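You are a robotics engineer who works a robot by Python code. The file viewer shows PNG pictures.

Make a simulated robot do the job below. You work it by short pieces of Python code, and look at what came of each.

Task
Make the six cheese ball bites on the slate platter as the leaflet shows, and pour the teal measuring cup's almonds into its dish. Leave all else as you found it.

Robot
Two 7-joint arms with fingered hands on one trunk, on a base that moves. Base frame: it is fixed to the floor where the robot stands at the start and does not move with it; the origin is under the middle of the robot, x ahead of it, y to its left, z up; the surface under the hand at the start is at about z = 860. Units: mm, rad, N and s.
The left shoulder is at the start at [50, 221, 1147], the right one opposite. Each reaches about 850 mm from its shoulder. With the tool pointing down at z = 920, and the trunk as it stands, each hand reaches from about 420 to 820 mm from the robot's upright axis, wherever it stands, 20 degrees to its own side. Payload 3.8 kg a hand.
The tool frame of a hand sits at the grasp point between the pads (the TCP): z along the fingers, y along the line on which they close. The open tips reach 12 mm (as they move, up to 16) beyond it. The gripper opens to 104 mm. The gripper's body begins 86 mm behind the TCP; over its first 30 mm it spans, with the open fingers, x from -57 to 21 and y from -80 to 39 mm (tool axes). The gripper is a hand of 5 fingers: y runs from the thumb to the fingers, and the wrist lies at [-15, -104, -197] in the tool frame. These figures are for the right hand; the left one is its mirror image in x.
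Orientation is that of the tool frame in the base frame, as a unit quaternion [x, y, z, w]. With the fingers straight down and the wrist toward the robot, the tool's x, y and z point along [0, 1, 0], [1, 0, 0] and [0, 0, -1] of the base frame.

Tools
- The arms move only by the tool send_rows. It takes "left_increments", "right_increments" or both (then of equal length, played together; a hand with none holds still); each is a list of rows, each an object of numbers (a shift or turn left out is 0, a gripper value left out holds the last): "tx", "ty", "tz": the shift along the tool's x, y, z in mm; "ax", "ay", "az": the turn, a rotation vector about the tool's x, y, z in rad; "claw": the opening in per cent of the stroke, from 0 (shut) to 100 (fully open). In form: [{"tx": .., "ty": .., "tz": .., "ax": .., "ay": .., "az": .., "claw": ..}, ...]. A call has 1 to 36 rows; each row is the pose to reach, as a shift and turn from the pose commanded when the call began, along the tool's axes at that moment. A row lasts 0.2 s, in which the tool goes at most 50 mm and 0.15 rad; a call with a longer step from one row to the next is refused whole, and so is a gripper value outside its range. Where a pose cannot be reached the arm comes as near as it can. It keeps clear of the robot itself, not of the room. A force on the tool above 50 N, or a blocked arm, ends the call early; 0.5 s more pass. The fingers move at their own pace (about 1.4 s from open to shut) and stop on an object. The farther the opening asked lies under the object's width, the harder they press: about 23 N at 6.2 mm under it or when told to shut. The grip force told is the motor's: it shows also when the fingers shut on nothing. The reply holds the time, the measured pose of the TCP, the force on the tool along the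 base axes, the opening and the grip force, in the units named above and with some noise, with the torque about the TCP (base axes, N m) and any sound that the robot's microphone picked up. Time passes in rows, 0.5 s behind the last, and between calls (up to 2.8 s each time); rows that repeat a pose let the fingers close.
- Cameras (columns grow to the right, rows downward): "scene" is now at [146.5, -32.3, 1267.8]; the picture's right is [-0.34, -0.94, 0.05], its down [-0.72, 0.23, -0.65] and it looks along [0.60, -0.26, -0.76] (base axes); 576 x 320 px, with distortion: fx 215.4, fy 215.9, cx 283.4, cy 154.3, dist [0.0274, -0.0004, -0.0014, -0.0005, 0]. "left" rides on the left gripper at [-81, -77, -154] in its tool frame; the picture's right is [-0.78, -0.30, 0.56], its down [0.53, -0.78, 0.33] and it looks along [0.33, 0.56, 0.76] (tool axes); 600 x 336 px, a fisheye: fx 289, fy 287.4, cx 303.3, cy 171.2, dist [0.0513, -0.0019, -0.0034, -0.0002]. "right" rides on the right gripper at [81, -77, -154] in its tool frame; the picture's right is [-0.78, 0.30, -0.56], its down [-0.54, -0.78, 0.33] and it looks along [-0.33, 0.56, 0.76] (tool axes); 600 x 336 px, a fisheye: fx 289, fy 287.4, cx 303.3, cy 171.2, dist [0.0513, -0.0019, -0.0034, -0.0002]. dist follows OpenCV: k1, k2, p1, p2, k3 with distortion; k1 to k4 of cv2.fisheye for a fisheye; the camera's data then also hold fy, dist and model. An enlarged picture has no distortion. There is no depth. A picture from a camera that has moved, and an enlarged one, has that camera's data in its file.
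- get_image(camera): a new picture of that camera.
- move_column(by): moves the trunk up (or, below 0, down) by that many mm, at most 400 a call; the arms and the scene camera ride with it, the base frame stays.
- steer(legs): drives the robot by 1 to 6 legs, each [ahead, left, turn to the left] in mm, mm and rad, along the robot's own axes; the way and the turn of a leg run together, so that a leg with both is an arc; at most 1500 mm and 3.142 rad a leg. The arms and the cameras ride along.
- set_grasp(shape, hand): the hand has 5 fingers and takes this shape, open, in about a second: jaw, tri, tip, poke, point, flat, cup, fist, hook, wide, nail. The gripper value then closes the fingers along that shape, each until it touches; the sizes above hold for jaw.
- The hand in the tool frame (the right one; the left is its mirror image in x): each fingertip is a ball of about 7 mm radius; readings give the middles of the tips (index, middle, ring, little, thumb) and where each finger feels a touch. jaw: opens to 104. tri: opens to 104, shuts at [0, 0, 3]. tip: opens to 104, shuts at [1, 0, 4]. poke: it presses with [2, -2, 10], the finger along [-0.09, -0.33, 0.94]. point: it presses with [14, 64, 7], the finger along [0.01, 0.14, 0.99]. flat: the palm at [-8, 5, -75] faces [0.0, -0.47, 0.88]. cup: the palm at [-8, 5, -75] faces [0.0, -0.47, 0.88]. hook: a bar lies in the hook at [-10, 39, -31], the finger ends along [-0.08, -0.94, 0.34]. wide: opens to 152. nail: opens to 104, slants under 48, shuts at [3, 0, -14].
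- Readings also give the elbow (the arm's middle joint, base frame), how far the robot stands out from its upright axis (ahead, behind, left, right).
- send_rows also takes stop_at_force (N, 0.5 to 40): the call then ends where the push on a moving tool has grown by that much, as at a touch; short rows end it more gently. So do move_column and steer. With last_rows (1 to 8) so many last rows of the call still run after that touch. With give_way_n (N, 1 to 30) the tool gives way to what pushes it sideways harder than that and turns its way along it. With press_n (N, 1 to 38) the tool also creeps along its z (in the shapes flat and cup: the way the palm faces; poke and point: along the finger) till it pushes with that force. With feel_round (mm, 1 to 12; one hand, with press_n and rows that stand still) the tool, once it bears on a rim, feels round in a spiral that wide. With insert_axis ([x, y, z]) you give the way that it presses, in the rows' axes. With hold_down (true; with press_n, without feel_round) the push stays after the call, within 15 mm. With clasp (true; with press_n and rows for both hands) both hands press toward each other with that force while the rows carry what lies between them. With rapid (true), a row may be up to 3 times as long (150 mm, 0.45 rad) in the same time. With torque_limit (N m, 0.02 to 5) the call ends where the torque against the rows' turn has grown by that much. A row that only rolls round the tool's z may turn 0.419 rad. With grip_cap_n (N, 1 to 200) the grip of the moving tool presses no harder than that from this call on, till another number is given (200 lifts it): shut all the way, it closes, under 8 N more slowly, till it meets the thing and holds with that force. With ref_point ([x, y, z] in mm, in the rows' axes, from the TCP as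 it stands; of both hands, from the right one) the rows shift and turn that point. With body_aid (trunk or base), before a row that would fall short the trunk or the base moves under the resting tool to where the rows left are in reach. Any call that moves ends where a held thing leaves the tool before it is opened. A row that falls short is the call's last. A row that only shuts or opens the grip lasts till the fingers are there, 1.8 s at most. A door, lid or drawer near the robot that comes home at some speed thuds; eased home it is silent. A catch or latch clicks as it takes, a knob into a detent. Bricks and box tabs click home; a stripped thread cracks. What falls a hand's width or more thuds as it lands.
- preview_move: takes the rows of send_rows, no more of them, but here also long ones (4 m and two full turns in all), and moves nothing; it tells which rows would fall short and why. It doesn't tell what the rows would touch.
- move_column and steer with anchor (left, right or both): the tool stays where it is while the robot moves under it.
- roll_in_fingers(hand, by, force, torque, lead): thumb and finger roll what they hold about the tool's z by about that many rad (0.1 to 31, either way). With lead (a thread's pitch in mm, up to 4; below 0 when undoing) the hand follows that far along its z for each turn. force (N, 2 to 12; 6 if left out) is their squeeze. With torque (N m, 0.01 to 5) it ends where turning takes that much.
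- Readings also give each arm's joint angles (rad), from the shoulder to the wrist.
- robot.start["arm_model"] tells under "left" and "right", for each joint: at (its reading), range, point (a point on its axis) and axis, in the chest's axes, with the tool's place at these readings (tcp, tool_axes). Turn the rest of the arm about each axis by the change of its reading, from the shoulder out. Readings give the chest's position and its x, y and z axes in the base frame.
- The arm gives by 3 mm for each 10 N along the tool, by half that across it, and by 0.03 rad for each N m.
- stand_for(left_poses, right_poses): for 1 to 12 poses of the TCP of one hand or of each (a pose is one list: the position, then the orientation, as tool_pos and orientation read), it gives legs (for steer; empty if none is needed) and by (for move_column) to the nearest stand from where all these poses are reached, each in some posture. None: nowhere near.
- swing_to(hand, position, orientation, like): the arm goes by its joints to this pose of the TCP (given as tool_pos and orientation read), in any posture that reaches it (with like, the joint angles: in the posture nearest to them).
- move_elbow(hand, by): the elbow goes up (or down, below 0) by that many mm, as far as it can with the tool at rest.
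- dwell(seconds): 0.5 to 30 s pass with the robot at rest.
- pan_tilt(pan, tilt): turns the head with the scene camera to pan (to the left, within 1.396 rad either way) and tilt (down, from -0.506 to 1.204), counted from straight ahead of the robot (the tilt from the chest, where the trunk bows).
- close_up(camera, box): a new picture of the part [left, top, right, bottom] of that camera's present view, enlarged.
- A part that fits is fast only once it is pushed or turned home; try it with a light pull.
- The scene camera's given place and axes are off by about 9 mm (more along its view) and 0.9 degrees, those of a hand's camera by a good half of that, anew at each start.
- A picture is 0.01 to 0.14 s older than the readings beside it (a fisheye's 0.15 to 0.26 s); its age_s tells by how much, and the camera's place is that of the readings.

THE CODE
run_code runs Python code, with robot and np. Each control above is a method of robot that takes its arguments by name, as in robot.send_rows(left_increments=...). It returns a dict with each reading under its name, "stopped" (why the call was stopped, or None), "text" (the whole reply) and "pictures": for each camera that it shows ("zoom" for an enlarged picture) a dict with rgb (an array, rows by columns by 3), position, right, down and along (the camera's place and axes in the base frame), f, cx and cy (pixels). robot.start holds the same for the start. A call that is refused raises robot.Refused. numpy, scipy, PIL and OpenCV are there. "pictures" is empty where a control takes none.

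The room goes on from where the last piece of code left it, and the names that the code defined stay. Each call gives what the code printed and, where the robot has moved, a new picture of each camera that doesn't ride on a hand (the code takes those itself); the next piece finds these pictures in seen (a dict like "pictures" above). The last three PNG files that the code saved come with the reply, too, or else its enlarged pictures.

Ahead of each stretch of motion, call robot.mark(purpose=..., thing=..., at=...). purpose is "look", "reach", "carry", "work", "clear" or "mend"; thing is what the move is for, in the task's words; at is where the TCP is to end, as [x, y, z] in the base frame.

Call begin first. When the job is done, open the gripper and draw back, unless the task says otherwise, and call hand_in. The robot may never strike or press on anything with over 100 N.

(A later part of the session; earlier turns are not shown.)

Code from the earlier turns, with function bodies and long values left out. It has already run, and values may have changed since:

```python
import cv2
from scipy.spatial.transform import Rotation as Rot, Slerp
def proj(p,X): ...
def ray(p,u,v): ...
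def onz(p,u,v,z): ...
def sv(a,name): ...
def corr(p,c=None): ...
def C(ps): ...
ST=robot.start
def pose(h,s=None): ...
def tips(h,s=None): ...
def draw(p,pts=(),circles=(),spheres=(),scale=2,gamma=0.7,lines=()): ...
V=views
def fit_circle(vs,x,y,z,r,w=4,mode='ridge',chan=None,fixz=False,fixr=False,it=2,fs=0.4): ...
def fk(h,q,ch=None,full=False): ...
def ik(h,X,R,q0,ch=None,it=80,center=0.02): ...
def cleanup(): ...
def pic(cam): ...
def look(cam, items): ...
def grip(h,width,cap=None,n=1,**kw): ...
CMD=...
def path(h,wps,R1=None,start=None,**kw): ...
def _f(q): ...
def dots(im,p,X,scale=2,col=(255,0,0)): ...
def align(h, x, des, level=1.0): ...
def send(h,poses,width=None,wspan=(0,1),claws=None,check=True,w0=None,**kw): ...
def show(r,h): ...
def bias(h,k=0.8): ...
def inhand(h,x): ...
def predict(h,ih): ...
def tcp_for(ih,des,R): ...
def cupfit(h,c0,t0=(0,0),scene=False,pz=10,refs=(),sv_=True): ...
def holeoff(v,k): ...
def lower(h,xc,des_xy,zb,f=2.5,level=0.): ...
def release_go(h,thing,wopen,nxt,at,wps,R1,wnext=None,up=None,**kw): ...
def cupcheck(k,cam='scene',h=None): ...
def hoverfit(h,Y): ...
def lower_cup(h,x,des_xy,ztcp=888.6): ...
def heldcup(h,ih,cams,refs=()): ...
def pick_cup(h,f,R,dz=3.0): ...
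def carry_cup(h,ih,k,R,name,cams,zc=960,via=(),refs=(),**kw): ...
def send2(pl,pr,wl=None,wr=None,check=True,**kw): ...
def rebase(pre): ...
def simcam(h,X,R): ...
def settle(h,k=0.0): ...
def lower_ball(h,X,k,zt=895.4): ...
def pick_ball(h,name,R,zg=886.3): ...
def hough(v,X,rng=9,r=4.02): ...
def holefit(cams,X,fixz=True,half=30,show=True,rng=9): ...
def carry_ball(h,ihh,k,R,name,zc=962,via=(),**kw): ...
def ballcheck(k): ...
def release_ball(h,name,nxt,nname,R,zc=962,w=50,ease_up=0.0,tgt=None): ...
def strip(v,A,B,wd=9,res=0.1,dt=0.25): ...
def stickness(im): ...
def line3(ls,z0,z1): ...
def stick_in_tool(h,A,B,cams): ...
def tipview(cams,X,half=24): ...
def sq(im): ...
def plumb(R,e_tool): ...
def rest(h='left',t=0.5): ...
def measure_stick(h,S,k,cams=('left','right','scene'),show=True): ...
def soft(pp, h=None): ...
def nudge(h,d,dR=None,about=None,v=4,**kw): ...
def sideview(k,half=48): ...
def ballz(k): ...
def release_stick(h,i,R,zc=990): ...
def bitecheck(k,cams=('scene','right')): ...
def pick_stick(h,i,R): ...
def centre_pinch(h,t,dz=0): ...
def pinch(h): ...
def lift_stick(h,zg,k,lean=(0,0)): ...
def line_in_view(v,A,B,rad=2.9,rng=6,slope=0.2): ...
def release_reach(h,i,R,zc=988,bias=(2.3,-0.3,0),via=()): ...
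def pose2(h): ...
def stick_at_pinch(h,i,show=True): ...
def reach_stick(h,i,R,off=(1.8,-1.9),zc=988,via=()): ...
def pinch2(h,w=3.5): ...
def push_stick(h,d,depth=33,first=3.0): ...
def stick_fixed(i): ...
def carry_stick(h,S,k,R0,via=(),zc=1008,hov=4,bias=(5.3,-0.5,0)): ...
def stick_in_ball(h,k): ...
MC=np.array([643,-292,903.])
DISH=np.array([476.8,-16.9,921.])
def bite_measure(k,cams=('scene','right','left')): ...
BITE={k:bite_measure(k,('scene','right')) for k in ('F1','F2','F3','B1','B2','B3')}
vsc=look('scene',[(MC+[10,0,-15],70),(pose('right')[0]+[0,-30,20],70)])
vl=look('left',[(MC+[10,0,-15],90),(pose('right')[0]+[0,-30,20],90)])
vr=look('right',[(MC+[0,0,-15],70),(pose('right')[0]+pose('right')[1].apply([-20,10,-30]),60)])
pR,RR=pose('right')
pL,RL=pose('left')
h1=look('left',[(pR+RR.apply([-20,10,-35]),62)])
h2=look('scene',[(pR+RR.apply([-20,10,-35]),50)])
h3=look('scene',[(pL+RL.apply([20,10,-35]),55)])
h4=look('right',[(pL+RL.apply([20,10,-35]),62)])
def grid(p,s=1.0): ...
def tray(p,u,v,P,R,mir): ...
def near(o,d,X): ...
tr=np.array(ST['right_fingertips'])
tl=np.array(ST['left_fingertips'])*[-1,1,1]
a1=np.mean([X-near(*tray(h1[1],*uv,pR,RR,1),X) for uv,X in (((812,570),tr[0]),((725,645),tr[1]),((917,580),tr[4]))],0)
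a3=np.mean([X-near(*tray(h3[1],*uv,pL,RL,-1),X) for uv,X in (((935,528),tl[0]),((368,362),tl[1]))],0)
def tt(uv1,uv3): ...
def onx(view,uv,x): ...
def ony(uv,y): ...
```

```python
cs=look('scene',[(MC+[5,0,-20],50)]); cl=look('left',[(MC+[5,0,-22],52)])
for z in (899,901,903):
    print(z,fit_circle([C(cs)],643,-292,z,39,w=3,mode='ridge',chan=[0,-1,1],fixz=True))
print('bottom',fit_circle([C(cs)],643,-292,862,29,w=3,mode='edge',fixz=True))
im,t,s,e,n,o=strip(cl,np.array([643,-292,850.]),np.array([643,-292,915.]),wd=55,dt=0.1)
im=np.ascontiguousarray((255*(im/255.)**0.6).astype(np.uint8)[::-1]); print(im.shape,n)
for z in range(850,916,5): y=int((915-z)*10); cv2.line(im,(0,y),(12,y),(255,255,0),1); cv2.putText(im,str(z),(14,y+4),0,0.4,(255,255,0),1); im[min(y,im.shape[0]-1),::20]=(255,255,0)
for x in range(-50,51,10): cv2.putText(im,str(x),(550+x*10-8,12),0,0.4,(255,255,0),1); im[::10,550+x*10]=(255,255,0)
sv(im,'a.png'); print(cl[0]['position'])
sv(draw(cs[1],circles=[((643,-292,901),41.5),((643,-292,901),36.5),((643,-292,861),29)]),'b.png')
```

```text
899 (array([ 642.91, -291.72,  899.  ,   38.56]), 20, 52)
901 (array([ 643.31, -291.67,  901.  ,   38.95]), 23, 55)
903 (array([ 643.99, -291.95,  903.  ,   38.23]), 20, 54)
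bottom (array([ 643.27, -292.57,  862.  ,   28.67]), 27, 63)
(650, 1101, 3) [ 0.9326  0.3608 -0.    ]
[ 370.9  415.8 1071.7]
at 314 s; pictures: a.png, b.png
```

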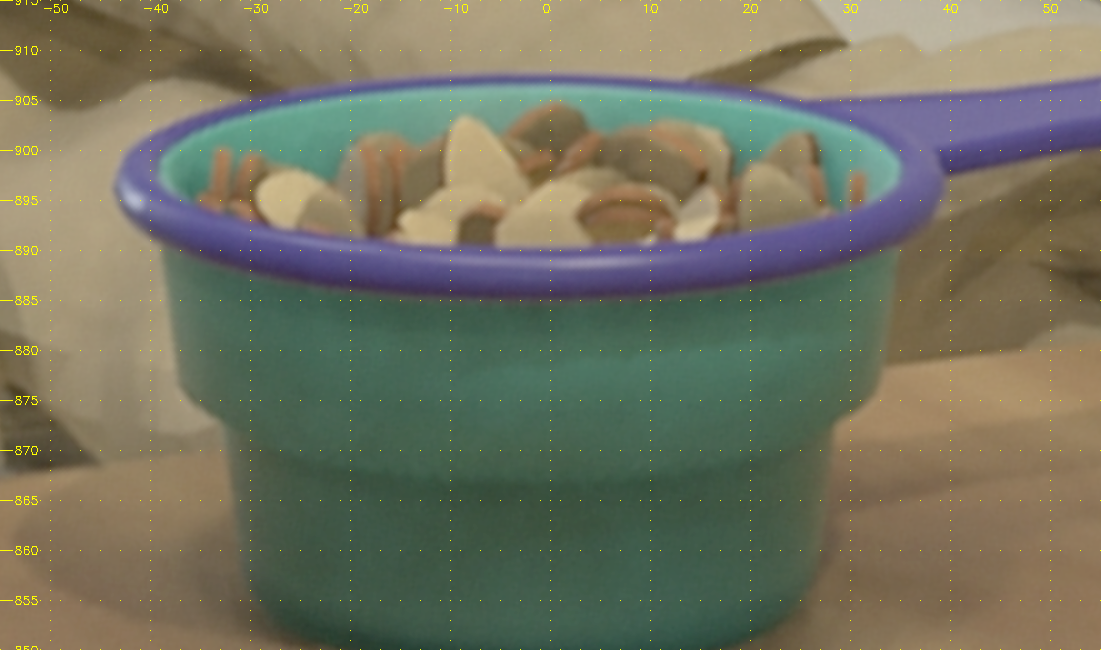

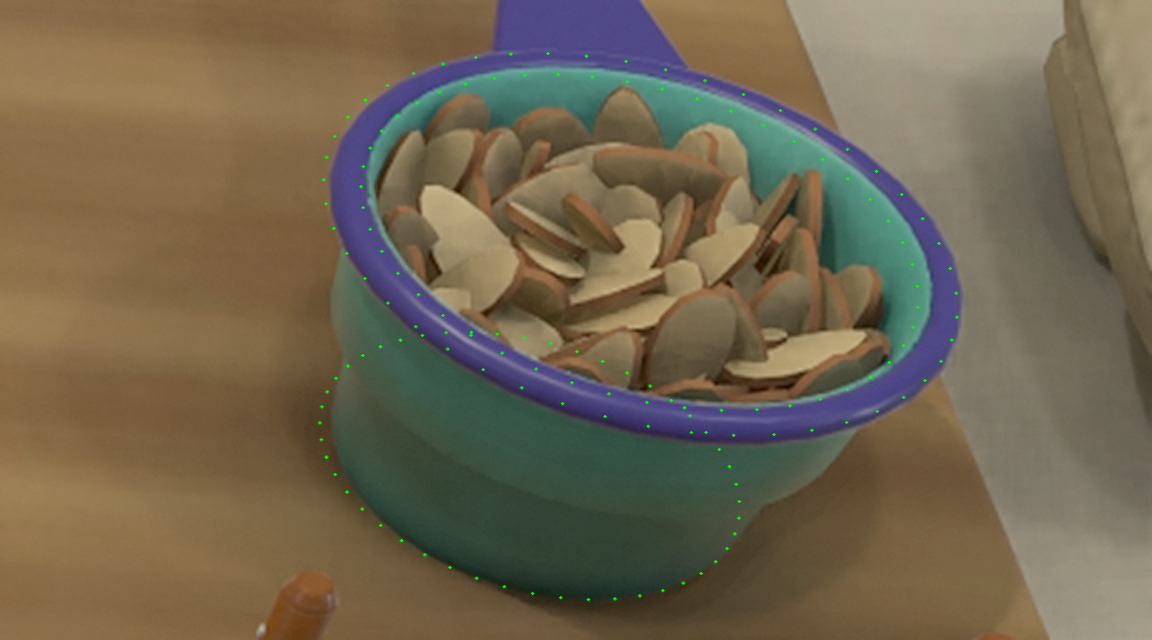

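```python
MC=np.array([643.2,-292.0,901.0]); HAZ=-5.5
def chain(pts,step=8):
    out=[]
    for a,b in zip(pts[:-1],pts[1:]):
        a=np.array(a,float); b=np.array(b,float); n=max(1,int(np.linalg.norm((a-b)[:3])/step))
        out+=[a+(b-a)*k/n for k in range(n+1)]
    return out
def hand_model(w=72):
    y=w/2+7; P={}
    P['index']=chain([(13,31,-78,10),(10,y+6,-34,9),(9,y+6,-10,9),(9,y,4,7.5)])
    P['middle']=chain([(-6,38,-79,10),(-8,y+13,-35,9),(-9,y+9,-11,9),(-9,y,4,7.5)])
    P['ring']=chain([(-27,32,-78,10),(-32.7,26.7,-32.6,9),(-27,2,-35,8),(-25.6,-7.6,-55.7,7)])
    P['little']=chain([(-45,24,-79,10),(-48,17,-42,9),(-40,-2,-43,8),(-36,-8,-61,7)])
    P['thumb']=chain([(0,-y,3,7.5),(0,-y-7,-13,10),(0,-y-9,-48,12),(2,-45,-80,22),(0,-45,-105,22)])
    P['palm']=chain([(8,8,-98,16),(-43,2,-98,16),(-38,-25,-118,19),(3,-25,-120,19)])
    P['wrist']=chain([(-15,-55,-135,38),(-15,-71,-153,44),(-15,-104,-197,55)],15)
    P['cam']=chain([(81,-77,-154,33),(81,-88,-170,33)])+chain([(70,-85,-165,12),(10,-85,-170,12)])
    return {k:np.array(v) for k,v in P.items()}
HM=hand_model()
aa=np.radians(np.arange(0,360,7.5))
def ringp(r,z,rad=0): return np.stack([r*np.cos(aa),r*np.sin(aa),0*aa+z,0*aa+rad],1)
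hd=np.array([np.cos(np.radians(HAZ)),np.sin(np.radians(HAZ))]); hn=np.array([-hd[1],hd[0]])
CM={'cup':np.vstack([ringp(39,0,2.4),ringp(36.6,-7),ringp(36,-13),ringp(35.3,-20),ringp(30.5,-25),ringp(29.5,-32),ringp(28,-40),ringp(20,-40),ringp(10,-40)]),
    'handle':np.array([[*(hd*r+hn*s*(13+max(0,55-r)*0.4)),1.5,3] for r in np.arange(40,118,5.5) for s in (-1,0,1)])}
STK_IN={k:BITE[k][0][:2] for k in BITE}
def boxd(P,lo,hi):
    d=np.maximum(np.array(lo)-P,P-np.array(hi)); return np.linalg.norm(np.maximum(d,0),axis=1)+np.minimum(d.max(1),0)
def obst(P,table=True):
    X=P[:,:3]; r=P[:,3]; o={}
    if table: o['table']=boxd(X,(318,-1200,800),(940,700,862))-r
    o['platter']=boxd(X,(380,-310,800),(548,48,875.5))-r
    o['rack']=boxd(X,(598,-107,800),(657,142,886))-r
    rr=np.linalg.norm(X[:,:2]-DISH[:2],axis=1)
    prof=np.array([(51.4,920),(50.3,914),(48.8,908),(46.5,901),(43,894),(38,886),(30,878)])
    o['dish']=np.min(np.hypot(rr[:,None]-prof[:,0],X[:,2:3]-prof[:,1]),1)-1.6-r
    for k,s in STK_IN.items():
        o[k]=np.minimum(np.hypot(np.linalg.norm(X[:,:2]-s,axis=1),np.maximum(X[:,2]-958,0))-3,np.linalg.norm(X-[*s,888],axis=1)-22)-r
    o['leaflet']=np.where((X[:,1]>-200)&(X[:,1]<250),(720-0.0577*(X[:,1]-25)+0.595*(X[:,2]-861)-X[:,0])*0.86-r,999)
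    return o
def Rz(a): return Rot.from_euler('z',a,degrees=True)
def grasp_pose(u,lam=45,back=3.5,z=889.5):
    U=np.array([np.cos(np.radians(u)),np.sin(np.radians(u)),0]); up=np.array([0,0,1.]); l=np.radians(lam)
    zt=U*np.sin(l)-up*np.cos(l); xt=U*np.cos(l)+up*np.sin(l)
    R=Rot.from_matrix(np.stack([xt,np.cross(zt,xt),zt],1)); X=MC-U*back; X[2]=z; return X,R
def cup_rot(az0,p,th):
    # az0: the pouring side as the cup stands; p: where it points now; th: tilt
    return Rz(p)*Rot.from_euler('y',th,degrees=True)*Rz(-az0)
def pour_pose(G,az0,p,th,back,z,side=0):
    Q=cup_rot(az0,p,th); lip0=41.3*np.array([np.cos(np.radians(az0)),np.sin(np.radians(az0)),0])
    lip=np.array([*DISH[:2],z])+Rz(p).apply([-back,side,0]); c=lip-Q.apply(lip0)
    return c+Q.apply(G[0]-MC),Q*G[1]
def bodies(G,X,R,q=None,cup=True,hm=None):
    B={k:np.c_[X+R.apply(v[:,:3]),v[:,3]] for k,v in (hm or HM).items()}
    if cup:
        Q=R*G[1].inv(); c=X-Q.apply(G[0]-MC)
        for k,v in CM.items(): B[k]=np.c_[c+Q.apply(v[:,:3]),v[:,3]]
    if q is not None:
        P=fk('right',q,None,True)[2]; B['forearm']=np.array(chain([(*P[5],50),(*P[4],48),(*P[3],68)],30))
    return B
def clear(B,skip=()):
    out=[]
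    for b,P in B.items():
        for o,d in obst(P).items():
            if (b,o) not in skip: out.append((round(float(d.min()),1),b,o))
    return sorted(out)
TH=[20,30,40,50,60,75,90,105,120,130]
def lipz(G,az0,p,th,back,gap=6):
    for z in np.arange(920,990,1.):
        B=bodies(G,*pour_pose(G,az0,p,th,back,z))
        if min(obst(P)['dish'].min() for P in B.values())>=gap: return z
qr=np.array(ST['right_joint angles'])
for u,beta in ((50,15),(55,10),(55,20),(60,5),(60,15)):
    G=grasp_pose(u); qg,e1,e2,m,P=ik('right',G[0],G[1],qr)
    print('u',u,'beta',beta,'grasp q',qg.round(2),round(e1,1),round(m,2),clear(bodies(G,*G,qg,cup=False))[:3])
    for p0,p1 in ((135,135),(150,150),(165,150),(165,165),(150,125)):
        q=qg; worst=[]; ms=[]; zs=[]
        for th in TH:
            p=np.interp(th,[30,130],[p0,p1]); z=lipz(G,u+beta,p,th,17); X,R=pour_pose(G,u+beta,p,th,17,z); q,e1,e2,m,P=ik('right',X,R,q)
            c=[x for x in clear(bodies(G,X,R,q)) if x[2]!='dish']; worst.append((*c[0],th)); ms.append(m if e1<2 else -e1); zs.append(int(z))
        print('   p',p0,p1,'min',min(worst),'margin',round(min(ms),2),zs,'qend',q.round(2))
```

```text
u 50 beta 15 grasp q [ 0.6   0.95 -0.51  1.71  0.61 -0.78  1.54] 0.0 0.8 [(10.8, 'middle', 'table'), (14.3, 'little', 'table'), (17.9, 'thumb', 'table')]
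   p 135 135 min (-10.2, 'cam', 'table', 130) margin 0.25 [959, 956, 950, 942, 934, 925, 922, 922, 924, 925] qend [ 0.83  0.44 -1.43  2.13 -0.87 -1.52  0.03]
   p 150 150 min (-7.4, 'cam', 'table', 130) margin 0.18 [959, 956, 950, 942, 934, 925, 922, 922, 924, 925] qend [ 1.02  0.67 -1.59  2.26 -0.77 -1.31  0.21]
   p 165 150 min (-7.4, 'cam', 'table', 130) margin 0.17 [959, 956, 950, 942, 934, 925, 922, 922, 924, 925] qend [ 0.88  0.66 -1.46  2.26 -0.81 -1.24  0.14]
   p 165 165 min (-10.6, 'cam', 'table', 130) margin 0.16 [959, 956, 950, 942, 934, 925, 922, 922, 924, 925] qend [ 0.61  0.82 -1.16  2.32 -0.8  -0.73  0.11]
   p 150 125 min (-12.3, 'cam', 'table', 130) margin 0.25 [959, 956, 950, 942, 934, 925, 922, 922, 924, 925] qend [ 0.62  0.25 -1.25  2.01 -1.07 -1.53 -0.11]
u 55 beta 10 grasp q [ 0.66  1.01 -0.59  1.67  0.77 -0.69  1.43] 0.0 0.84 [(10.8, 'middle', 'table'), (14.3, 'little', 'table'), (17.9, 'thumb', 'table')]
   p 135 135 min (-4.4, 'cam', 'table', 130) margin 0.28 [959, 956, 950, 942, 934, 925, 922, 922, 924, 925] qend [ 0.82  0.38 -1.4   2.11 -0.83 -1.58 -0.06]
   p 150 150 min (-1.2, 'cam', 'table', 130) margin 0.19 [959, 956, 950, 942, 934, 925, 922, 922, 924, 925] qend [ 1.14  0.61 -1.68  2.26 -0.65 -1.44  0.18]
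   p 165 150 min (-1.2, 'cam', 'table', 130) margin 0.18 [959, 956, 950, 942, 934, 925, 922, 922, 924, 925] qend [ 1.02  0.62 -1.57  2.26 -0.7  -1.38  0.11]
   p 165 165 min (-3.7, 'cam', 'table', 130) margin 0.15 [959, 956, 950, 942, 934, 925, 922, 922, 924, 925] qend [ 0.77  0.82 -1.31  2.33 -0.71 -0.9   0.06]
   p 150 125 min (-6.4, 'cam', 'table', 130) margin 0.24 [959, 956, 950, 942, 934, 925, 922, 922, 924, 925] qend [ 0.59  0.18 -1.21  1.98 -1.06 -1.56 -0.21]
u 55 beta 20 grasp q [ 0.66  1.01 -0.59  1.67  0.77 -0.69  1.43] 0.0 0.84 [(10.8, 'middle', 'table'), (14.3, 'little', 'table'), (17.9, 'thumb', 'table')]
   p 135 135 min (-20.5, 'cam', 'table', 130) margin 0.22 [959, 956, 950, 942, 934, 925, 920, 920, 920, 920] qend [ 0.89  0.49 -1.51  2.14 -0.9  -1.49  0.17]
   p 150 150 min (-17.7, 'cam', 'table', 130) margin 0.17 [959, 956, 950, 942, 934, 925, 920, 920, 920, 920] qend [ 0.92  0.71 -1.53  2.25 -0.89 -1.18  0.29]
   p 165 150 min (-17.7, 'cam', 'table', 130) margin 0.16 [959, 956, 950, 942, 934, 925, 920, 920, 920, 920] qend [ 0.75  0.7  -1.37  2.25 -0.93 -1.09  0.21]
   p 165 165 min (-22.4, 'cam', 'table', 130) margin 0.17 [959, 956, 950, 942, 934, 925, 920, 920, 920, 920] qend [ 0.43  0.8  -1.    2.29 -0.92 -0.56  0.2 ]
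   p 150 125 min (-23.3, 'cam', 'table', 130) margin 0.22 [959, 956, 950, 942, 934, 925, 920, 920, 920, 920] qend [ 0.66  0.31 -1.31  2.02 -1.07 -1.51  0.01]
u 60 beta 5 grasp q [ 0.72  1.04 -0.66  1.62  0.95 -0.63  1.26] 0.0 0.89 [(10.8, 'middle', 'table'), (14.3, 'little', 'table'), (17.9, 'thumb', 'table')]
   p 135 135 min (1.1, 'cam', 'table', 130) margin 0.2 [959, 956, 950, 942, 934, 925, 922, 922, 924, 925] qend [ 0.82  0.33 -1.38  2.08 -0.8  -1.64 -0.14]
   p 150 150 min (4.7, 'cam', 'table', 130) margin 0.22 [959, 956, 950, 942, 934, 925, 922, 922, 924, 925] qend [ 1.18  0.56 -1.68  2.24 -0.57 -1.53  0.12]
   p 165 150 min (4.7, 'cam', 'table', 130) margin 0.2 [959, 956, 950, 942, 934, 925, 922, 922, 924, 925] qend [ 1.14  0.56 -1.65  2.24 -0.58 -1.52  0.1 ]
   p 165 165 min (2.9, 'cam', 'table', 130) margin 0.15 [959, 956, 950, 942, 934, 925, 922, 922, 924, 925] qend [ 0.92  0.78 -1.43  2.34 -0.63 -1.05  0.02]
   p 150 125 min (-0.9, 'cam', 'table', 130) margin 0.14 [959, 956, 950, 942, 934, 925, 922, 922, 924, 925] qend [ 0.59  0.12 -1.18  1.94 -1.06 -1.61 -0.29]
u 60 beta 15 grasp q [ 0.72  1.04 -0.66  1.62  0.95 -0.63  1.26] 0.0 0.89 [(10.8, 'middle', 'table'), (14.3, 'little', 'table'), (17.9, 'thumb', 'table')]
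   p 135 135 min (-14.6, 'cam', 'table', 130) margin 0.25 [959, 956, 950, 942, 934, 925, 920, 920, 920, 920] qend [ 0.83  0.44 -1.44  2.12 -0.88 -1.52  0.05]
   p 150 150 min (-11.3, 'cam', 'table', 130) margin 0.18 [959, 956, 950, 942, 934, 925, 920, 920, 920, 920] qend [ 1.03  0.67 -1.61  2.25 -0.77 -1.31  0.23]
   p 165 150 min (-11.3, 'cam', 'table', 130) margin 0.17 [959, 956, 950, 942, 934, 925, 920, 920, 920, 920] qend [ 0.88  0.66 -1.48  2.25 -0.82 -1.24  0.15]
   p 165 165 min (-15.1, 'cam', 'table', 130) margin 0.16 [959, 956, 950, 942, 934, 925, 920, 920, 920, 920] qend [ 0.61  0.82 -1.17  2.31 -0.82 -0.73  0.13]
   p 150 125 min (-17.3, 'cam', 'table', 130) margin 0.25 [959, 956, 950, 942, 934, 925, 920, 920, 920, 920] qend [ 0.62  0.25 -1.26  2.   -1.07 -1.53 -0.1 ]
at 314 s; pictures: none, as the robot has not moved
```

```python
hv=look('scene',[(MC+[50,-5,0],55)]); hl=look('left',[(MC+[55,-5,0],70)])
def topview(v,z,x0,x1,y0,y1,s=6):
    xs=np.arange(x1,x0,-1/s); ys=np.arange(y1,y0,-1/s); Y,X=np.meshgrid(ys,xs); P=np.stack([X.ravel(),Y.ravel(),np.full(X.size,z)],1)
    uv=proj(corr(v),P).astype(np.float32); im=cv2.remap(v['rgb'],uv[:,0].reshape(X.shape),uv[:,1].reshape(X.shape),cv2.INTER_CUBIC)
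    im=np.ascontiguousarray((255*(im/255.)**0.7).astype(np.uint8)); f=lambda x,y:(int(round((y1-y)*s)),int(round((x1-x)*s))); return im,f
im,f=topview(hv[1],902.5,590,775,-365,-230,s=5)
for a in range(-60,61,10):
    cv2.line(im,f(*(MC[:2]+41.3*np.array([np.cos(np.radians(a)),np.sin(np.radians(a))]))),f(*(MC[:2]+50*np.array([np.cos(np.radians(a)),np.sin(np.radians(a))]))),(255,255,0),1)
    cv2.putText(im,str(a),f(*(MC[:2]+56*np.array([np.cos(np.radians(a)),np.sin(np.radians(a))]))),0,0.35,(255,255,0),1)
cv2.circle(im,f(*MC[:2]),int(41.3*5),(0,255,0),1)
for P in CM['handle']: cv2.circle(im,f(*(MC[:2]+P[:2])),1,(255,0,0),-1)
sv(im,'a.png')
st,t,s,e,n,o=strip(hl[1],np.array([700,-297,860.]),np.array([700,-297,925.]),wd=75,dt=0.1)
st=np.ascontiguousarray((255*(st/255.)**0.6).astype(np.uint8)[::-1]); sv(cv2.resize(st,None,fx=0.6,fy=0.6),'b.png')
print(ST['stands out'])
```

```text
Traceback (most recent call last):
  File "code155", line 13, in <module>
    st,t,s,e,n,o=strip(hl[1],np.array([700,-297,860.]),np.array([700,-297,925.]),wd=75,dt=0.1)
                 ~~~~~^^^^^^^^^^^^^^^^^^^^^^^^^^^^^^^^^^^^^^^^^^^^^^^^^^^^^^^^^^^^^^^^^^^^^^^^
  File "code80", line 3, in strip
    qs=C(v); o=qs[0]['position']; A=np.array(A,float); B=np.array(B,float); L=np.linalg.norm(B-A); e=(B-A)/L
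               ~~^^^
KeyError: 0
at 314 s; pictures: a.png
```

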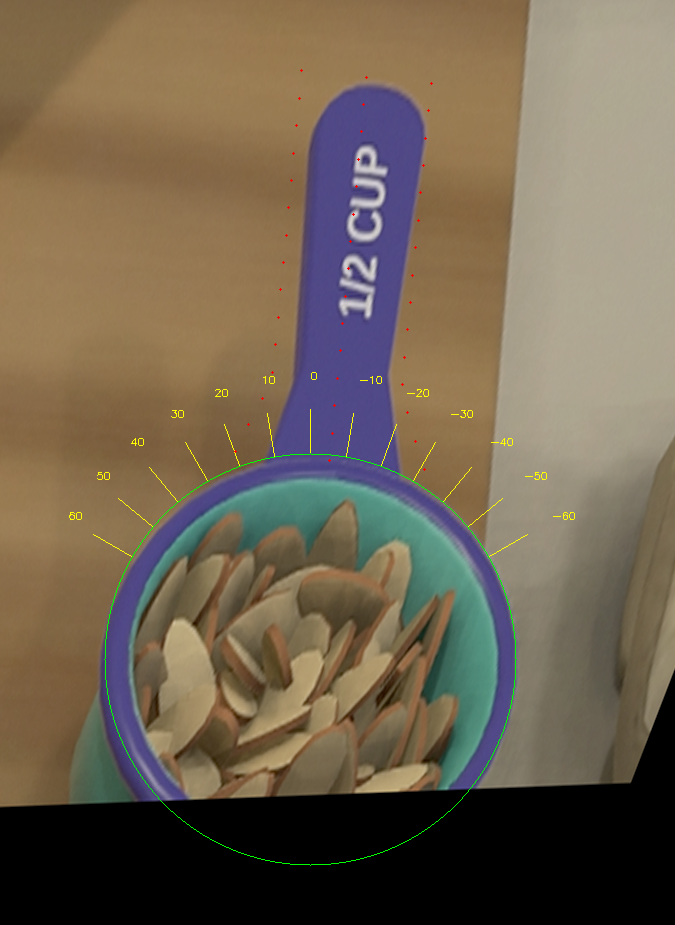

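```python
CL=np.array([700,-400,885.])
vs=[look(c,[(CL,h)]) for c,h in (('scene',90),('right',110),('left',110))]
lines=[((600,y,z),(800,y,z)) for y,z in ((-380,861),(-380,900))]
ims=[]
for v in vs:
    p_=v[1] if len(v)>1 else v[0]
    im=draw(p_,lines=lines[:1],pts=[(x,-380,900) for x in range(600,801,25)]); ims.append(cv2.resize(im,(int(im.shape[1]*520/im.shape[0]),520)))
print([len(v) for v in vs],[i.shape for i in ims])
sv(ims[0],'a.png'); sv(np.hstack(ims[1:]),'b.png')
sb=pic('scene'); print('front edge',[onz(corr(sb),u,v,861).round() for u,v in ((23,189),(230,209),(445,226))])
for k in ('R2','R1','R0'):
    print(k,[ (p_['position'].round(),p_['rgb'].shape) for p_ in (V[k] if isinstance(V[k],list) else [V[k]])])
```

```text
[2, 2, 2] [(520, 936, 3), (520, 520, 3), (520, 520, 3)]
front edge [array([393., 534., 861.]), array([353., 104., 861.]), array([ 326., -325.,  861.])]
R2 [(array([ 610., -228., 1101.]), (336, 600, 3)), (array([ 610., -228., 1101.]), (600, 600, 3))]
R1 [(array([ 374., -308., 1214.]), (336, 600, 3)), (array([ 374., -308., 1214.]), (600, 600, 3)), (array([ 374., -308., 1214.]), (600, 600, 3))]
R0 [(array([ 374., -308., 1214.]), (336, 600, 3)), (array([ 374., -308., 1214.]), (600, 600, 3)), (array([ 374., -308., 1214.]), (600, 600, 3)), (array([ 374., -308., 1214.]), (600, 600, 3)), (array([ 374., -308., 1214.]), (600, 600, 3)), (array([ 374., -308., 1214.]), (600, 600, 3)), (array([ 374., -308., 1214.]), (600, 600, 3)), (array([ 374., -308., 1214.]), (600, 600, 3)), (array([ 374., -308., 1214.]), (600, 600, 3)), (array([ 374., -308., 1214.]), (600, 600, 3)), (array([ 374., -308., 1214.]), (600, 600, 3)), (array([ 374., -308., 1214.]), (600, 600, 3)), (array([ 374., -308., 1214.]), (600, 600, 3))]
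at 314 s; pictures: a.png, b.png
```

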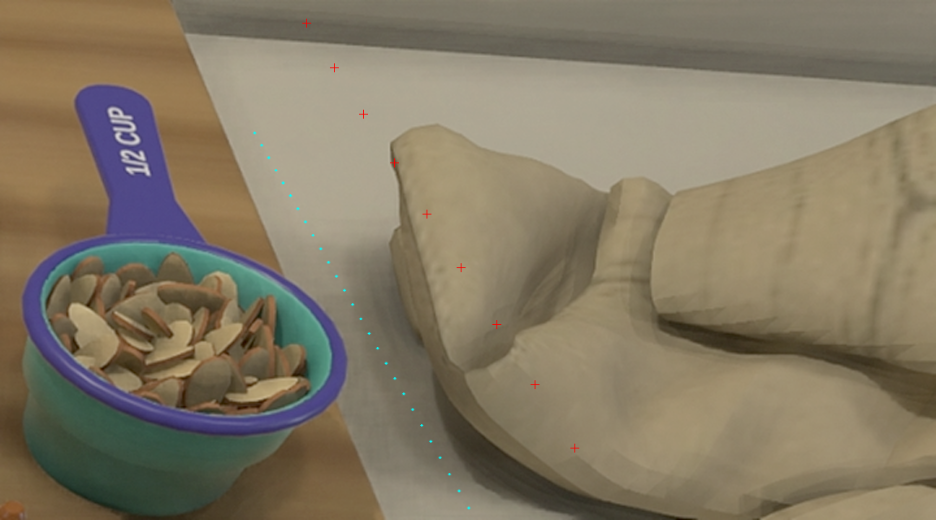

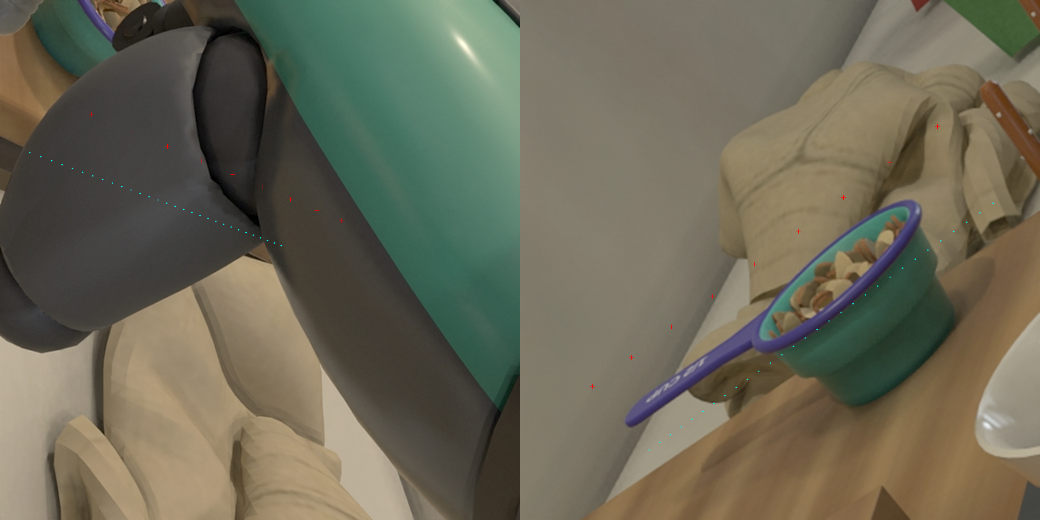

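```python
HAZ=-6.5; hd=np.array([np.cos(np.radians(HAZ)),np.sin(np.radians(HAZ))]); hn=np.array([-hd[1],hd[0]])
CM['handle']=np.array([[*(hd*r+hn*s*(np.interp(r,[40,57,105,116],[13,9.5,11.5,6])-2)),0.5,2.2] for r in np.arange(40,117,4) for s in (-1,-0.5,0,0.5,1)])
_ob=obst
def obst(P):
    o=_ob(P,table=False); X=P[:,:3].copy(); X[:,0]-=0.075*X[:,1]; o['table']=boxd(X,(340,-1200,800),(940,700,862))-P[:,3]
    o['cloth']=np.minimum(boxd(P[:,:3],(600,-700,800),(800,-395,885)),boxd(P[:,:3],(600,-700,800),(800,-450,925)))-P[:,3]; return o
U_,BETA,LAM=53,7,46; AZ0=U_+BETA
G=grasp_pose(U_,LAM); print(G[0],G[1].as_quat())
def selfc(B):
    out=[]
    for a in ('index','middle','ring','little','thumb','palm'):
        for b in ('cup','handle'):
            d=np.linalg.norm(B[a][:,None,:3]-B[b][None,:,:3],axis=2)-B[a][:,None,3]-B[b][None,:,3]; out.append((round(float(d.min()),1),a,b))
    return sorted(out)[:6]
for w in (100,72):
    hm=hand_model(w); B=bodies(G,*G,hm=hm); print(w,selfc(B)); print('  ',[c for c in clear(B) if c[1] not in('cup','handle')][:5])
qg=ik('right',G[0],G[1],qr)[0]
THS=np.array([15,25,35,45,55,65,75,90,105,115,125,132.])
PZ=np.array([964,959,953,946,938,932,927,924,925,928,932,935.]); PB=np.array([20,19,18,17,17,17,17,16,14,12,10,9.]); 
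def PP(th,dz=0,db=0,side=0): return pour_pose(G,AZ0,np.interp(th,[30,130],[155,148]),th,np.interp(th,THS,PB)+db,np.interp(th,THS,PZ)+dz,side)
q=qg
for th in THS:
    X,R=PP(th); q,e1,e2,m,P=ik('right',X,R,q); c=clear(bodies(G,X,R,q))
    print(int(th),X.round(),q.round(2),[x for x in c if x[2]=='dish'][:2],[x for x in c if x[2]!='dish'][:2])
```

```text
[ 641.0936 -294.7952  889.5   ] [ 0.8238  0.4107  0.3497 -0.1743]
100 [(0.6, 'ring', 'cup'), (7.7, 'index', 'handle'), (10.0, 'index', 'cup'), (12.2, 'thumb', 'cup'), (14.6, 'middle', 'cup'), (15.1, 'little', 'cup')]
   [(10.7, 'middle', 'table'), (13.1, 'little', 'table'), (17.6, 'ring', 'table'), (17.9, 'thumb', 'table'), (19.5, 'little', 'cloth')]
72 [(-1.0, 'index', 'cup'), (-0.3, 'thumb', 'cup'), (0.5, 'index', 'handle'), (0.6, 'ring', 'cup'), (0.8, 'middle', 'cup'), (15.1, 'little', 'cup')]
   [(10.7, 'middle', 'table'), (13.1, 'little', 'table'), (17.6, 'ring', 'table'), (17.9, 'thumb', 'table'), (19.5, 'little', 'cloth')]
15 [537. -45. 964.] [ 1.25  0.53 -0.9   1.31  1.77 -1.38 -0.24] [(8.5, 'cup', 'dish'), (37.1, 'thumb', 'dish')] [(15.6, 'thumb', 'B1'), (34.9, 'cup', 'B1')]
25 [535. -45. 967.] [ 1.25  0.59 -0.92  1.47  1.66 -1.3  -0.21] [(7.4, 'cup', 'dish'), (38.4, 'thumb', 'dish')] [(17.7, 'thumb', 'B1'), (36.5, 'cup', 'B1')]
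35 [532. -44. 969.] [ 1.26  0.65 -0.96  1.62  1.53 -1.23 -0.17] [(6.3, 'cup', 'dish'), (35.5, 'handle', 'dish')] [(19.4, 'thumb', 'B1'), (36.5, 'cup', 'B1')]
45 [528. -42. 970.] [ 1.26  0.7  -1.    1.78  1.37 -1.17 -0.09] [(6.2, 'cup', 'dish'), (29.5, 'handle', 'dish')] [(21.3, 'thumb', 'B1'), (36.4, 'cup', 'B1')]
55 [523. -41. 968.] [ 1.27  0.74 -1.05  1.92  1.18 -1.13 -0.01] [(6.8, 'cup', 'dish'), (22.6, 'handle', 'dish')] [(23.5, 'thumb', 'B1'), (36.6, 'cup', 'B1')]
65 [518. -39. 968.] [ 1.27  0.76 -1.1   2.04  0.96 -1.13  0.08] [(7.6, 'cup', 'dish'), (17.6, 'handle', 'dish')] [(27.2, 'thumb', 'B1'), (38.0, 'cup', 'B1')]
75 [512. -36. 967.] [ 1.26  0.76 -1.16  2.14  0.72 -1.16  0.16] [(8.5, 'cup', 'dish'), (13.3, 'handle', 'dish')] [(32.1, 'thumb', 'B1'), (40.4, 'cup', 'B1')]
90 [501. -31. 969.] [ 1.25  0.73 -1.28  2.26  0.35 -1.27  0.23] [(10.3, 'handle', 'dish'), (14.6, 'cup', 'dish')] [(38.2, 'handle', 'platter'), (38.5, 'thumb', 'F1')]
105 [488. -24. 971.] [ 1.23  0.66 -1.43  2.31 -0.   -1.4   0.23] [(10.4, 'handle', 'dish'), (23.7, 'cup', 'dish')] [(37.4, 'thumb', 'F1'), (39.1, 'handle', 'platter')]
115 [480. -19. 973.] [ 1.23  0.61 -1.54  2.31 -0.23 -1.49  0.21] [(12.5, 'handle', 'dish'), (26.9, 'cup', 'dish')] [(39.1, 'thumb', 'F1'), (42.5, 'handle', 'platter')]
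125 [471. -14. 975.] [ 1.22  0.56 -1.65  2.28 -0.44 -1.56  0.17] [(15.3, 'handle', 'dish'), (29.2, 'cup', 'dish')] [(41.0, 'cam', 'table'), (42.7, 'thumb', 'F1')]
132 [466. -11. 976.] [ 1.06  0.54 -1.59  2.25 -0.65 -1.53  0.04] [(17.5, 'handle', 'dish'), (30.6, 'cup', 'dish')] [(27.0, 'cam', 'table'), (45.6, 'thumb', 'F1')]
at 314 s; pictures: none, as the robot has not moved
```

```python
print(CMD['right'][0],pose('right')[0])
zt=G[1].apply([0,0,1]); PRE=G[0]-zt*48
app=path('right',[(560,-400,975),G[0]-zt*85,PRE],G[1],blend=40,v=36,w=0.135,rspan=(0,0.88))
def check_path(pp,q,cup,w=72,skip=(),n=3):
    hm=hand_model(w); worst=[]; ms=[]
    for i,(X,R) in enumerate(pp):
        q,e1,e2,m,P=ik('right',X,R,q); ms.append(m if e1<2 else -e1)
        worst+=[(*c,i) for c in clear(bodies(G,X,R,q,cup=cup,hm=hm),skip)[:3]]
    seen_=set(); out=[]
    for c in sorted(worst):
        if c[1:3] not in seen_: seen_.add(c[1:3]); out.append(c)
    print(len(pp),'rows; margin',round(min(ms),2),out[:n+2]); return q
q=check_path(app,qr,False,100)
def step_check(pp,start):
    P=[start]+pp; print('max step',max(np.linalg.norm(a[0]-b[0]) for a,b in zip(P[:-1],P[1:])).round(1),max((a[1].inv()*b[1]).magnitude() for a,b in zip(P[:-1],P[1:])).round(3))
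step_check(app,CMD['right'])
def transit(start,th=12,dz=8):
    X1,R1=PP(15,dz=dz) if th==15 else pour_pose(G,AZ0,155,th,20,964+dz)
    return path('right',[(start[0][0]-5,start[0][1],1003),(585,-110,1003),X1+[8,-5,22],X1],R1,start=start,blend=45,v=24,w=0.085,rspan=(0.22,0.97),ease=2.5)
lift=(G[0]+[0,0,12],G[1]); tr_=transit(lift,th=8); q=check_path(tr_,qg,True); step_check(tr_,lift)
seq=app[2::3]+[app[-1],G]+tr_[1::3]+[tr_[-1]]+[PP(t) for t in THS]
print(len(seq)); send('right',seq,check='only');
```

```text
[ 470. -450.  955.] [ 471.  -450.6  956.8]
18 rows; margin 0.32 [(25.8, 'little', 'cloth', 17), (32.9, 'ring', 'cloth', 17), (35.6, 'middle', 'cloth', 17), (65.6, 'thumb', 'table', 0), (100.8, 'middle', 'table', 0)]
Traceback (most recent call last):
  File "code158", line 16, in <module>
    step_check(app,CMD['right'])
    ~~~~~~~~~~^^^^^^^^^^^^^^^^^^
  File "code158", line 15, in step_check
    P=[start]+pp; print('max step',max(np.linalg.norm(a[0]-b[0]) for a,b in zip(P[:-1],P[1:])).round(1),max((a[1].inv()*b[1]).magnitude() for a,b in zip(P[:-1],P[1:])).round(3))
                                                                                                        ^^^^^^^^^^^^^^^^^^^^^^^^^^^^^^^^^^^^^^^^^^^^^^^^^^^^^^^^^^^^^^^^^^^^^
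AttributeError: 'float' object has no attribute 'round'
at 314 s; pictures: none, as the robot has not moved
```

```python
def step_check(pp,start):
    P=[start]+pp; print('max step',round(max(np.linalg.norm(a[0]-b[0]) for a,b in zip(P[:-1],P[1:])),1),round(max((a[1].inv()*b[1]).magnitude() for a,b in zip(P[:-1],P[1:])),3))
step_check(app,CMD['right'])
def transit(start,th=8,dz=8):
    X1,R1=pour_pose(G,AZ0,155,th,20,966+dz)
    return path('right',[(start[0][0]-5,start[0][1],1003),(585,-110,1003),X1+[8,-5,22],X1],R1,start=start,blend=45,v=24,w=0.085,rspan=(0.22,0.97),ease=2.5)
lift=(G[0]+[0,0,12],G[1]); tr_=transit(lift); q=check_path(tr_,qg,True,n=5); step_check(tr_,lift)
seq=app[2::3]+[app[-1],G]+tr_[1::3]+[tr_[-1]]+[PP(t) for t in THS]
print(len(seq)); send('right',seq,check='only');
```

```text
max step 22.9 0.131
26 rows; margin 0.51 [(15.8, 'cup', 'dish', 25), (15.8, 'cup', 'table', 0), (18.2, 'thumb', 'B1', 25), (27.5, 'middle', 'table', 0), (29.9, 'little', 'table', 0), (36.8, 'cup', 'B1', 25), (40.6, 'little', 'cloth', 1)]
max step 24.0 0.085
30
every row is in reach
right fingertips at the last pose, as now bent (base frame): [[486.0, 19.0, 973.0], [486.0, 17.0, 991.0], [414.0, 6.0, 1007.0], [409.0, 6.0, 1018.0], [453.0, -44.0, 975.0]]
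at 314 s; pictures: scene
```

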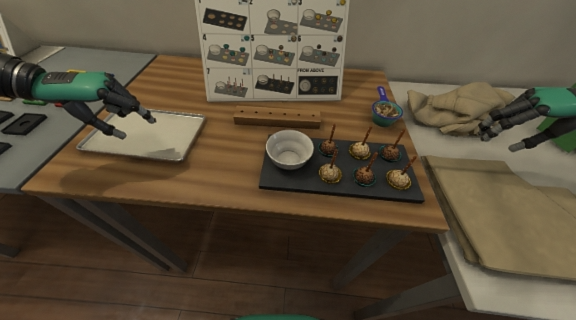

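```python
robot.mark(purpose='reach',thing='teal measuring cup',at=[float(x) for x in G[0]])
r=send('right',soft(app,'right'),width=102,wspan=(0.1,0.7)); assert not r['stopped']
vr=look('right',[(MC-[0,0,15],75)]); vs_=look('scene',[(MC+[-10,-10,0],85)]); vl=look('left',[(MC+[-10,-10,5],85)])
sv(np.hstack([sq(draw(v[1],circles=[(MC,41.3),(MC-[0,0,40],28)],spheres=[(x,7) for x in tips('right')[[0,1,4]]])) for v in (vr,vs_,vl)]),'a.png')
sv(draw(vr[0],circles=[(MC,41.3)]),'b.png')
```

```text
t=317.9 stop=None pos=[ 621.6 -321.9  925.8] rot=[ 44.6 -14.9 -35. ] F=[0.3, -0.6, 0.3] T=[-0.04, 0.01, -0.03] w=96.8 g=0.1 elbow=[131.2, -476.5, 1030.7]
   q [0.574, 1.126, -0.459, 1.78, 0.836, -0.726, 1.459] tips [[8.9, 53.2, 5.3], [-8.7, 57.2, 3.8], [-25.6, -7.6, -55.7], [-36.0, -8.1, -61.4], [0.3, -57.9, 1.8]] {}
   n 20 err [1.3 0.5 3. ]
at 318 s; pictures: scene, a.png, b.png
```

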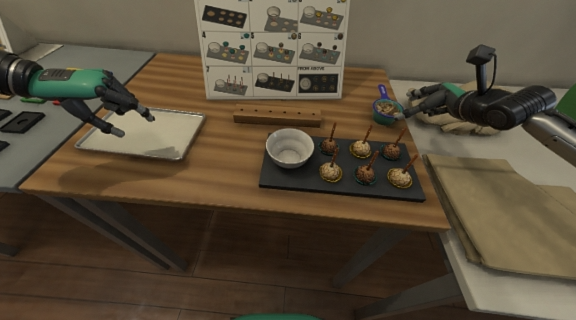

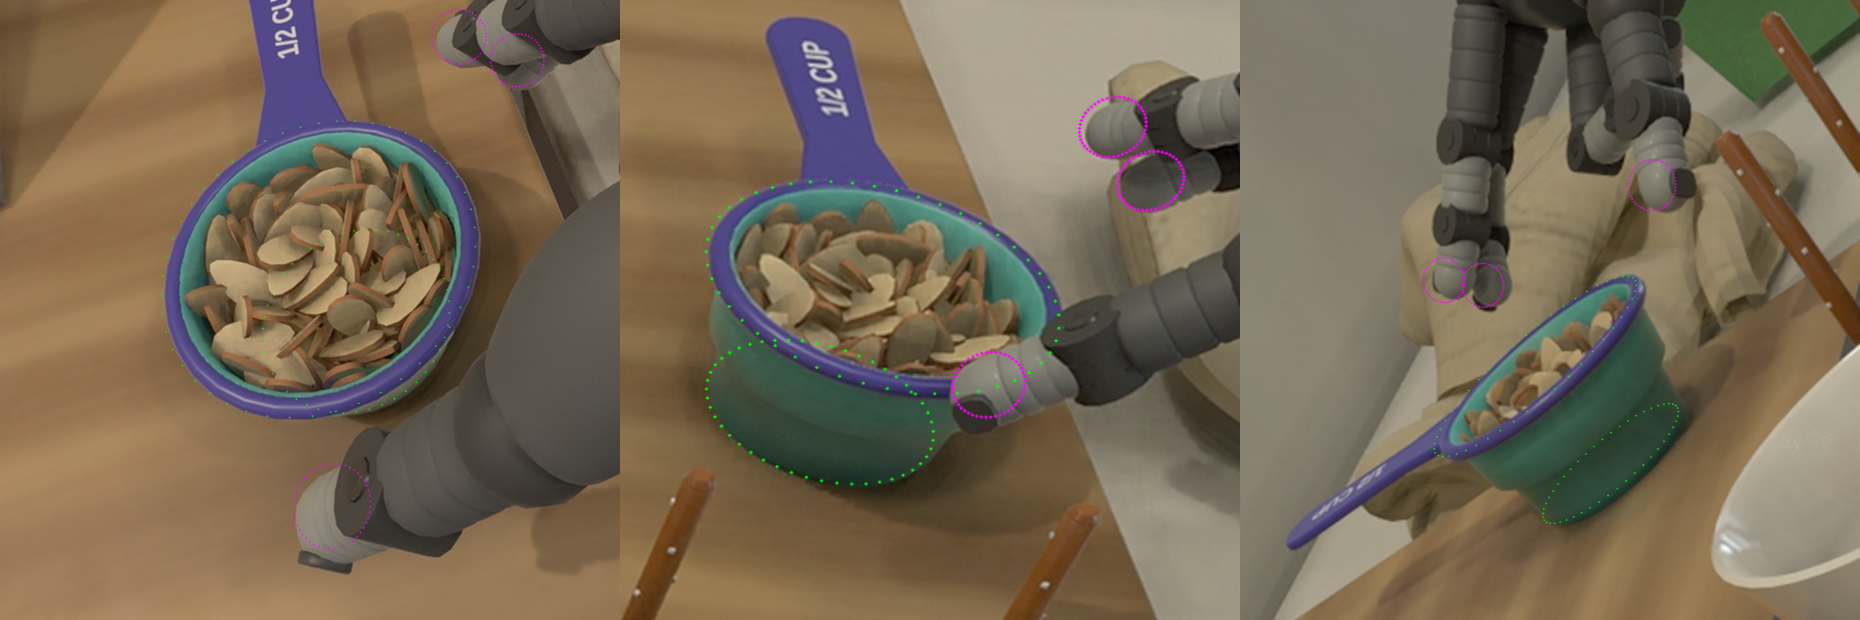

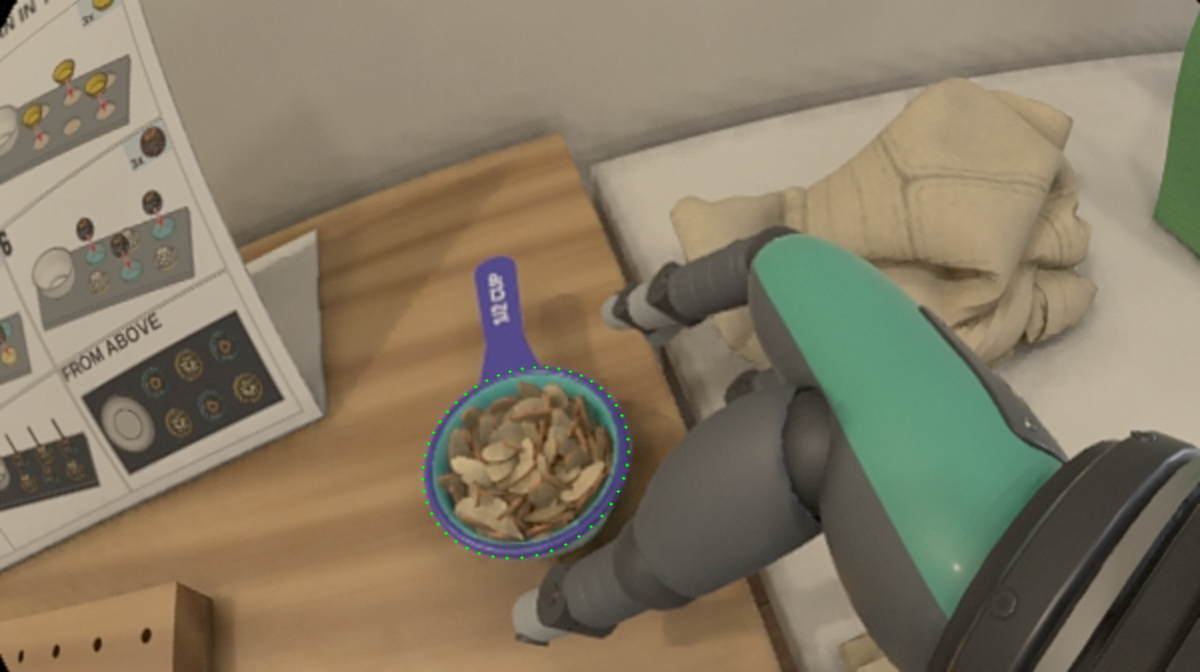

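```python
print(pose('right')[0],fk('right',np.array(ST['right_joint angles']))[0].round(1),CMD['right'][0].round(1))
bias=pose2('right')[0]-CMD['right'][0]; print(bias.round(1))
tgt=G[0]-np.clip(bias,-2.5,2.5)*0.8
r=send('right',soft(path('right',[tgt],G[1],v=9,ease=1.5),'right'),width=92,wspan=(0.75,1),stop_at_force=3)
def cupviews(c=None,Q=None,half=70):
    c=MC if c is None else c; Q=Q or Rot.identity(); ims=[]
    for cam,hs in (('right',half),('scene',half+5),('left',half+5)):
        v=look(cam,[(c+Q.apply([0,0,-15]),hs)]); p_=v[1] if len(v)>1 else v[0]
        P=np.vstack([c+Q.apply(ringp(41.3,0)[:,:3]),c+Q.apply(ringp(28,-40)[::2,:3])])
        ims.append(sq(dots(draw(p_),p_,P,scale=2)))
    sv(np.hstack(ims),'a.png'); cleanup()
cupviews()
print(pose2('right')[0]-G[0])
```

```text
[ 621.6 -321.9  925.8] [ 620.9 -321.5  925.6] [ 620.3 -322.4  922.8]
[0.9 0.7 2.8]
t=321.2 stop=None pos=[ 641.6 -294.7  890.7] rot=[ 44.4 -15.  -34.9] F=[-0.4, -0.3, 0.1] T=[0.0, -0.02, 0.01] w=92.9 g=0.1 elbow=[153.9, -454.1, 1000.3]
   q [0.623, 0.988, -0.536, 1.695, 0.707, -0.716, 1.478] tips [[7.5, 50.0, 6.1], [-9.1, 51.3, 3.9], [-24.3, -7.3, -54.4], [-36.0, -8.1, -61.4], [1.0, -50.8, 4.0]] {'right_touch': [[9.3, 36.8, -7.9], None, None, None, None]}
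   n 9 err [1.3 0.6 3.2]
[-0.1223  0.2854  1.8367]
at 321 s; pictures: scene, a.png
```

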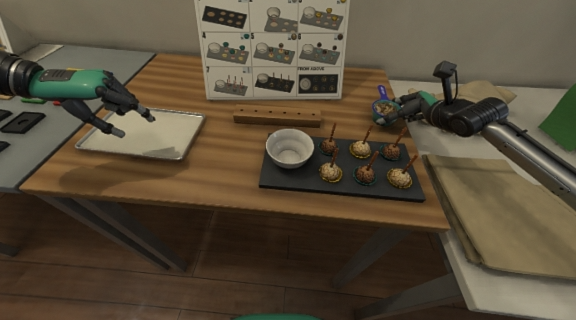

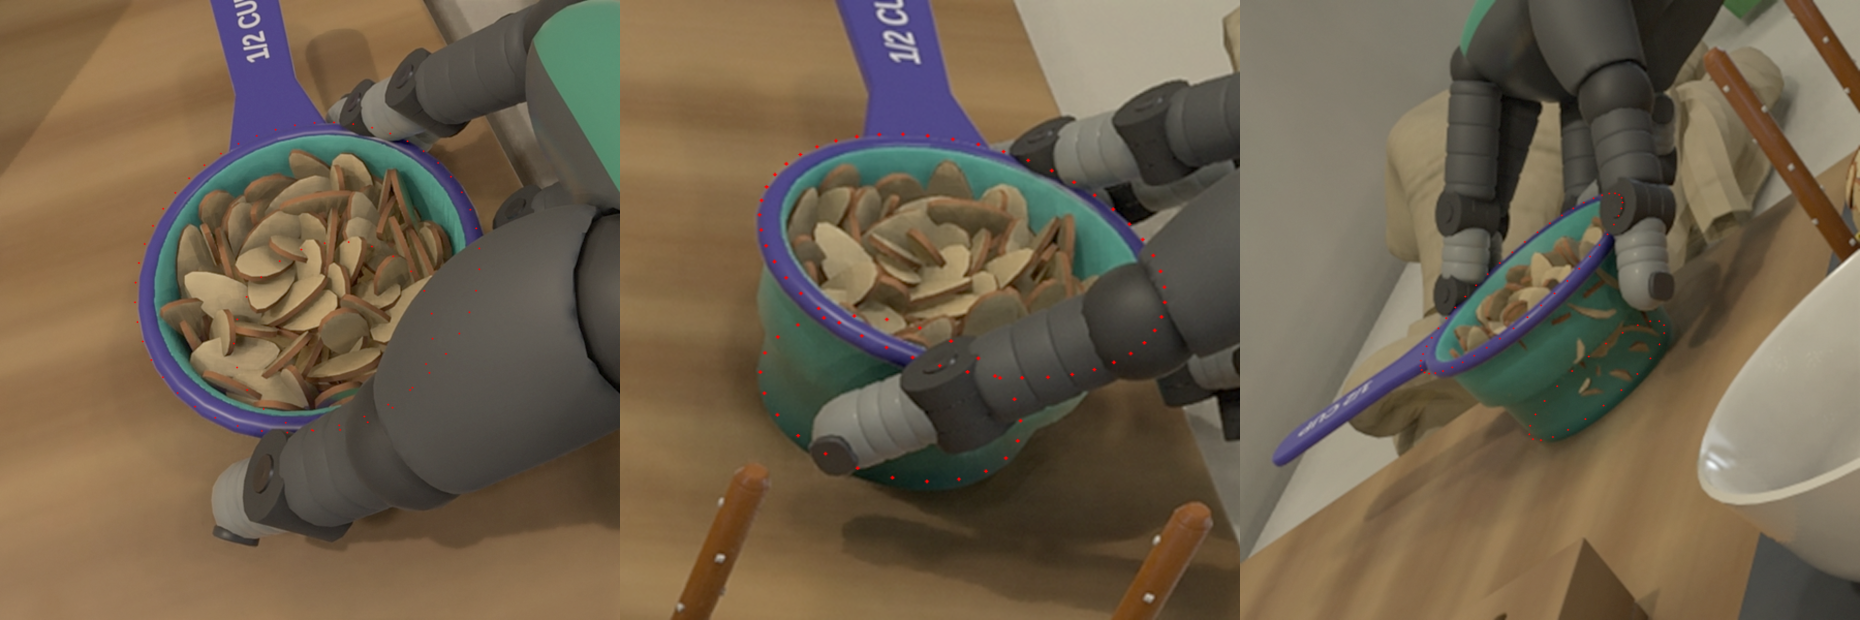

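```python
r=grip('right',50,cap=12)
cupviews()
```

```text
t=323.0 stop=None pos=[ 641.7 -294.7  890.3] rot=[ 44.6 -14.9 -35. ] F=[-0.3, 1.1, -0.7] T=[-0.02, 0.0, 0.0] w=61.4 g=12.3 elbow=[153.5, -455.7, 1003.1]
   q [0.623, 0.988, -0.536, 1.695, 0.707, -0.716, 1.478] tips [[8.5, 40.4, 4.2], [-8.4, 36.2, 4.5], [-24.6, -6.8, -61.2], [-35.6, -6.7, -67.1], [-0.3, -39.4, 2.8]] {'right_mean force': [-0.06, 0.17, 0.09], 'right_touch': [[9.1, 37.2, -0.7], [-7.4, 31.0, 4.0], None, None, [2.2, -33.1, 3.3]]}
at 323 s; pictures: scene, a.png
```

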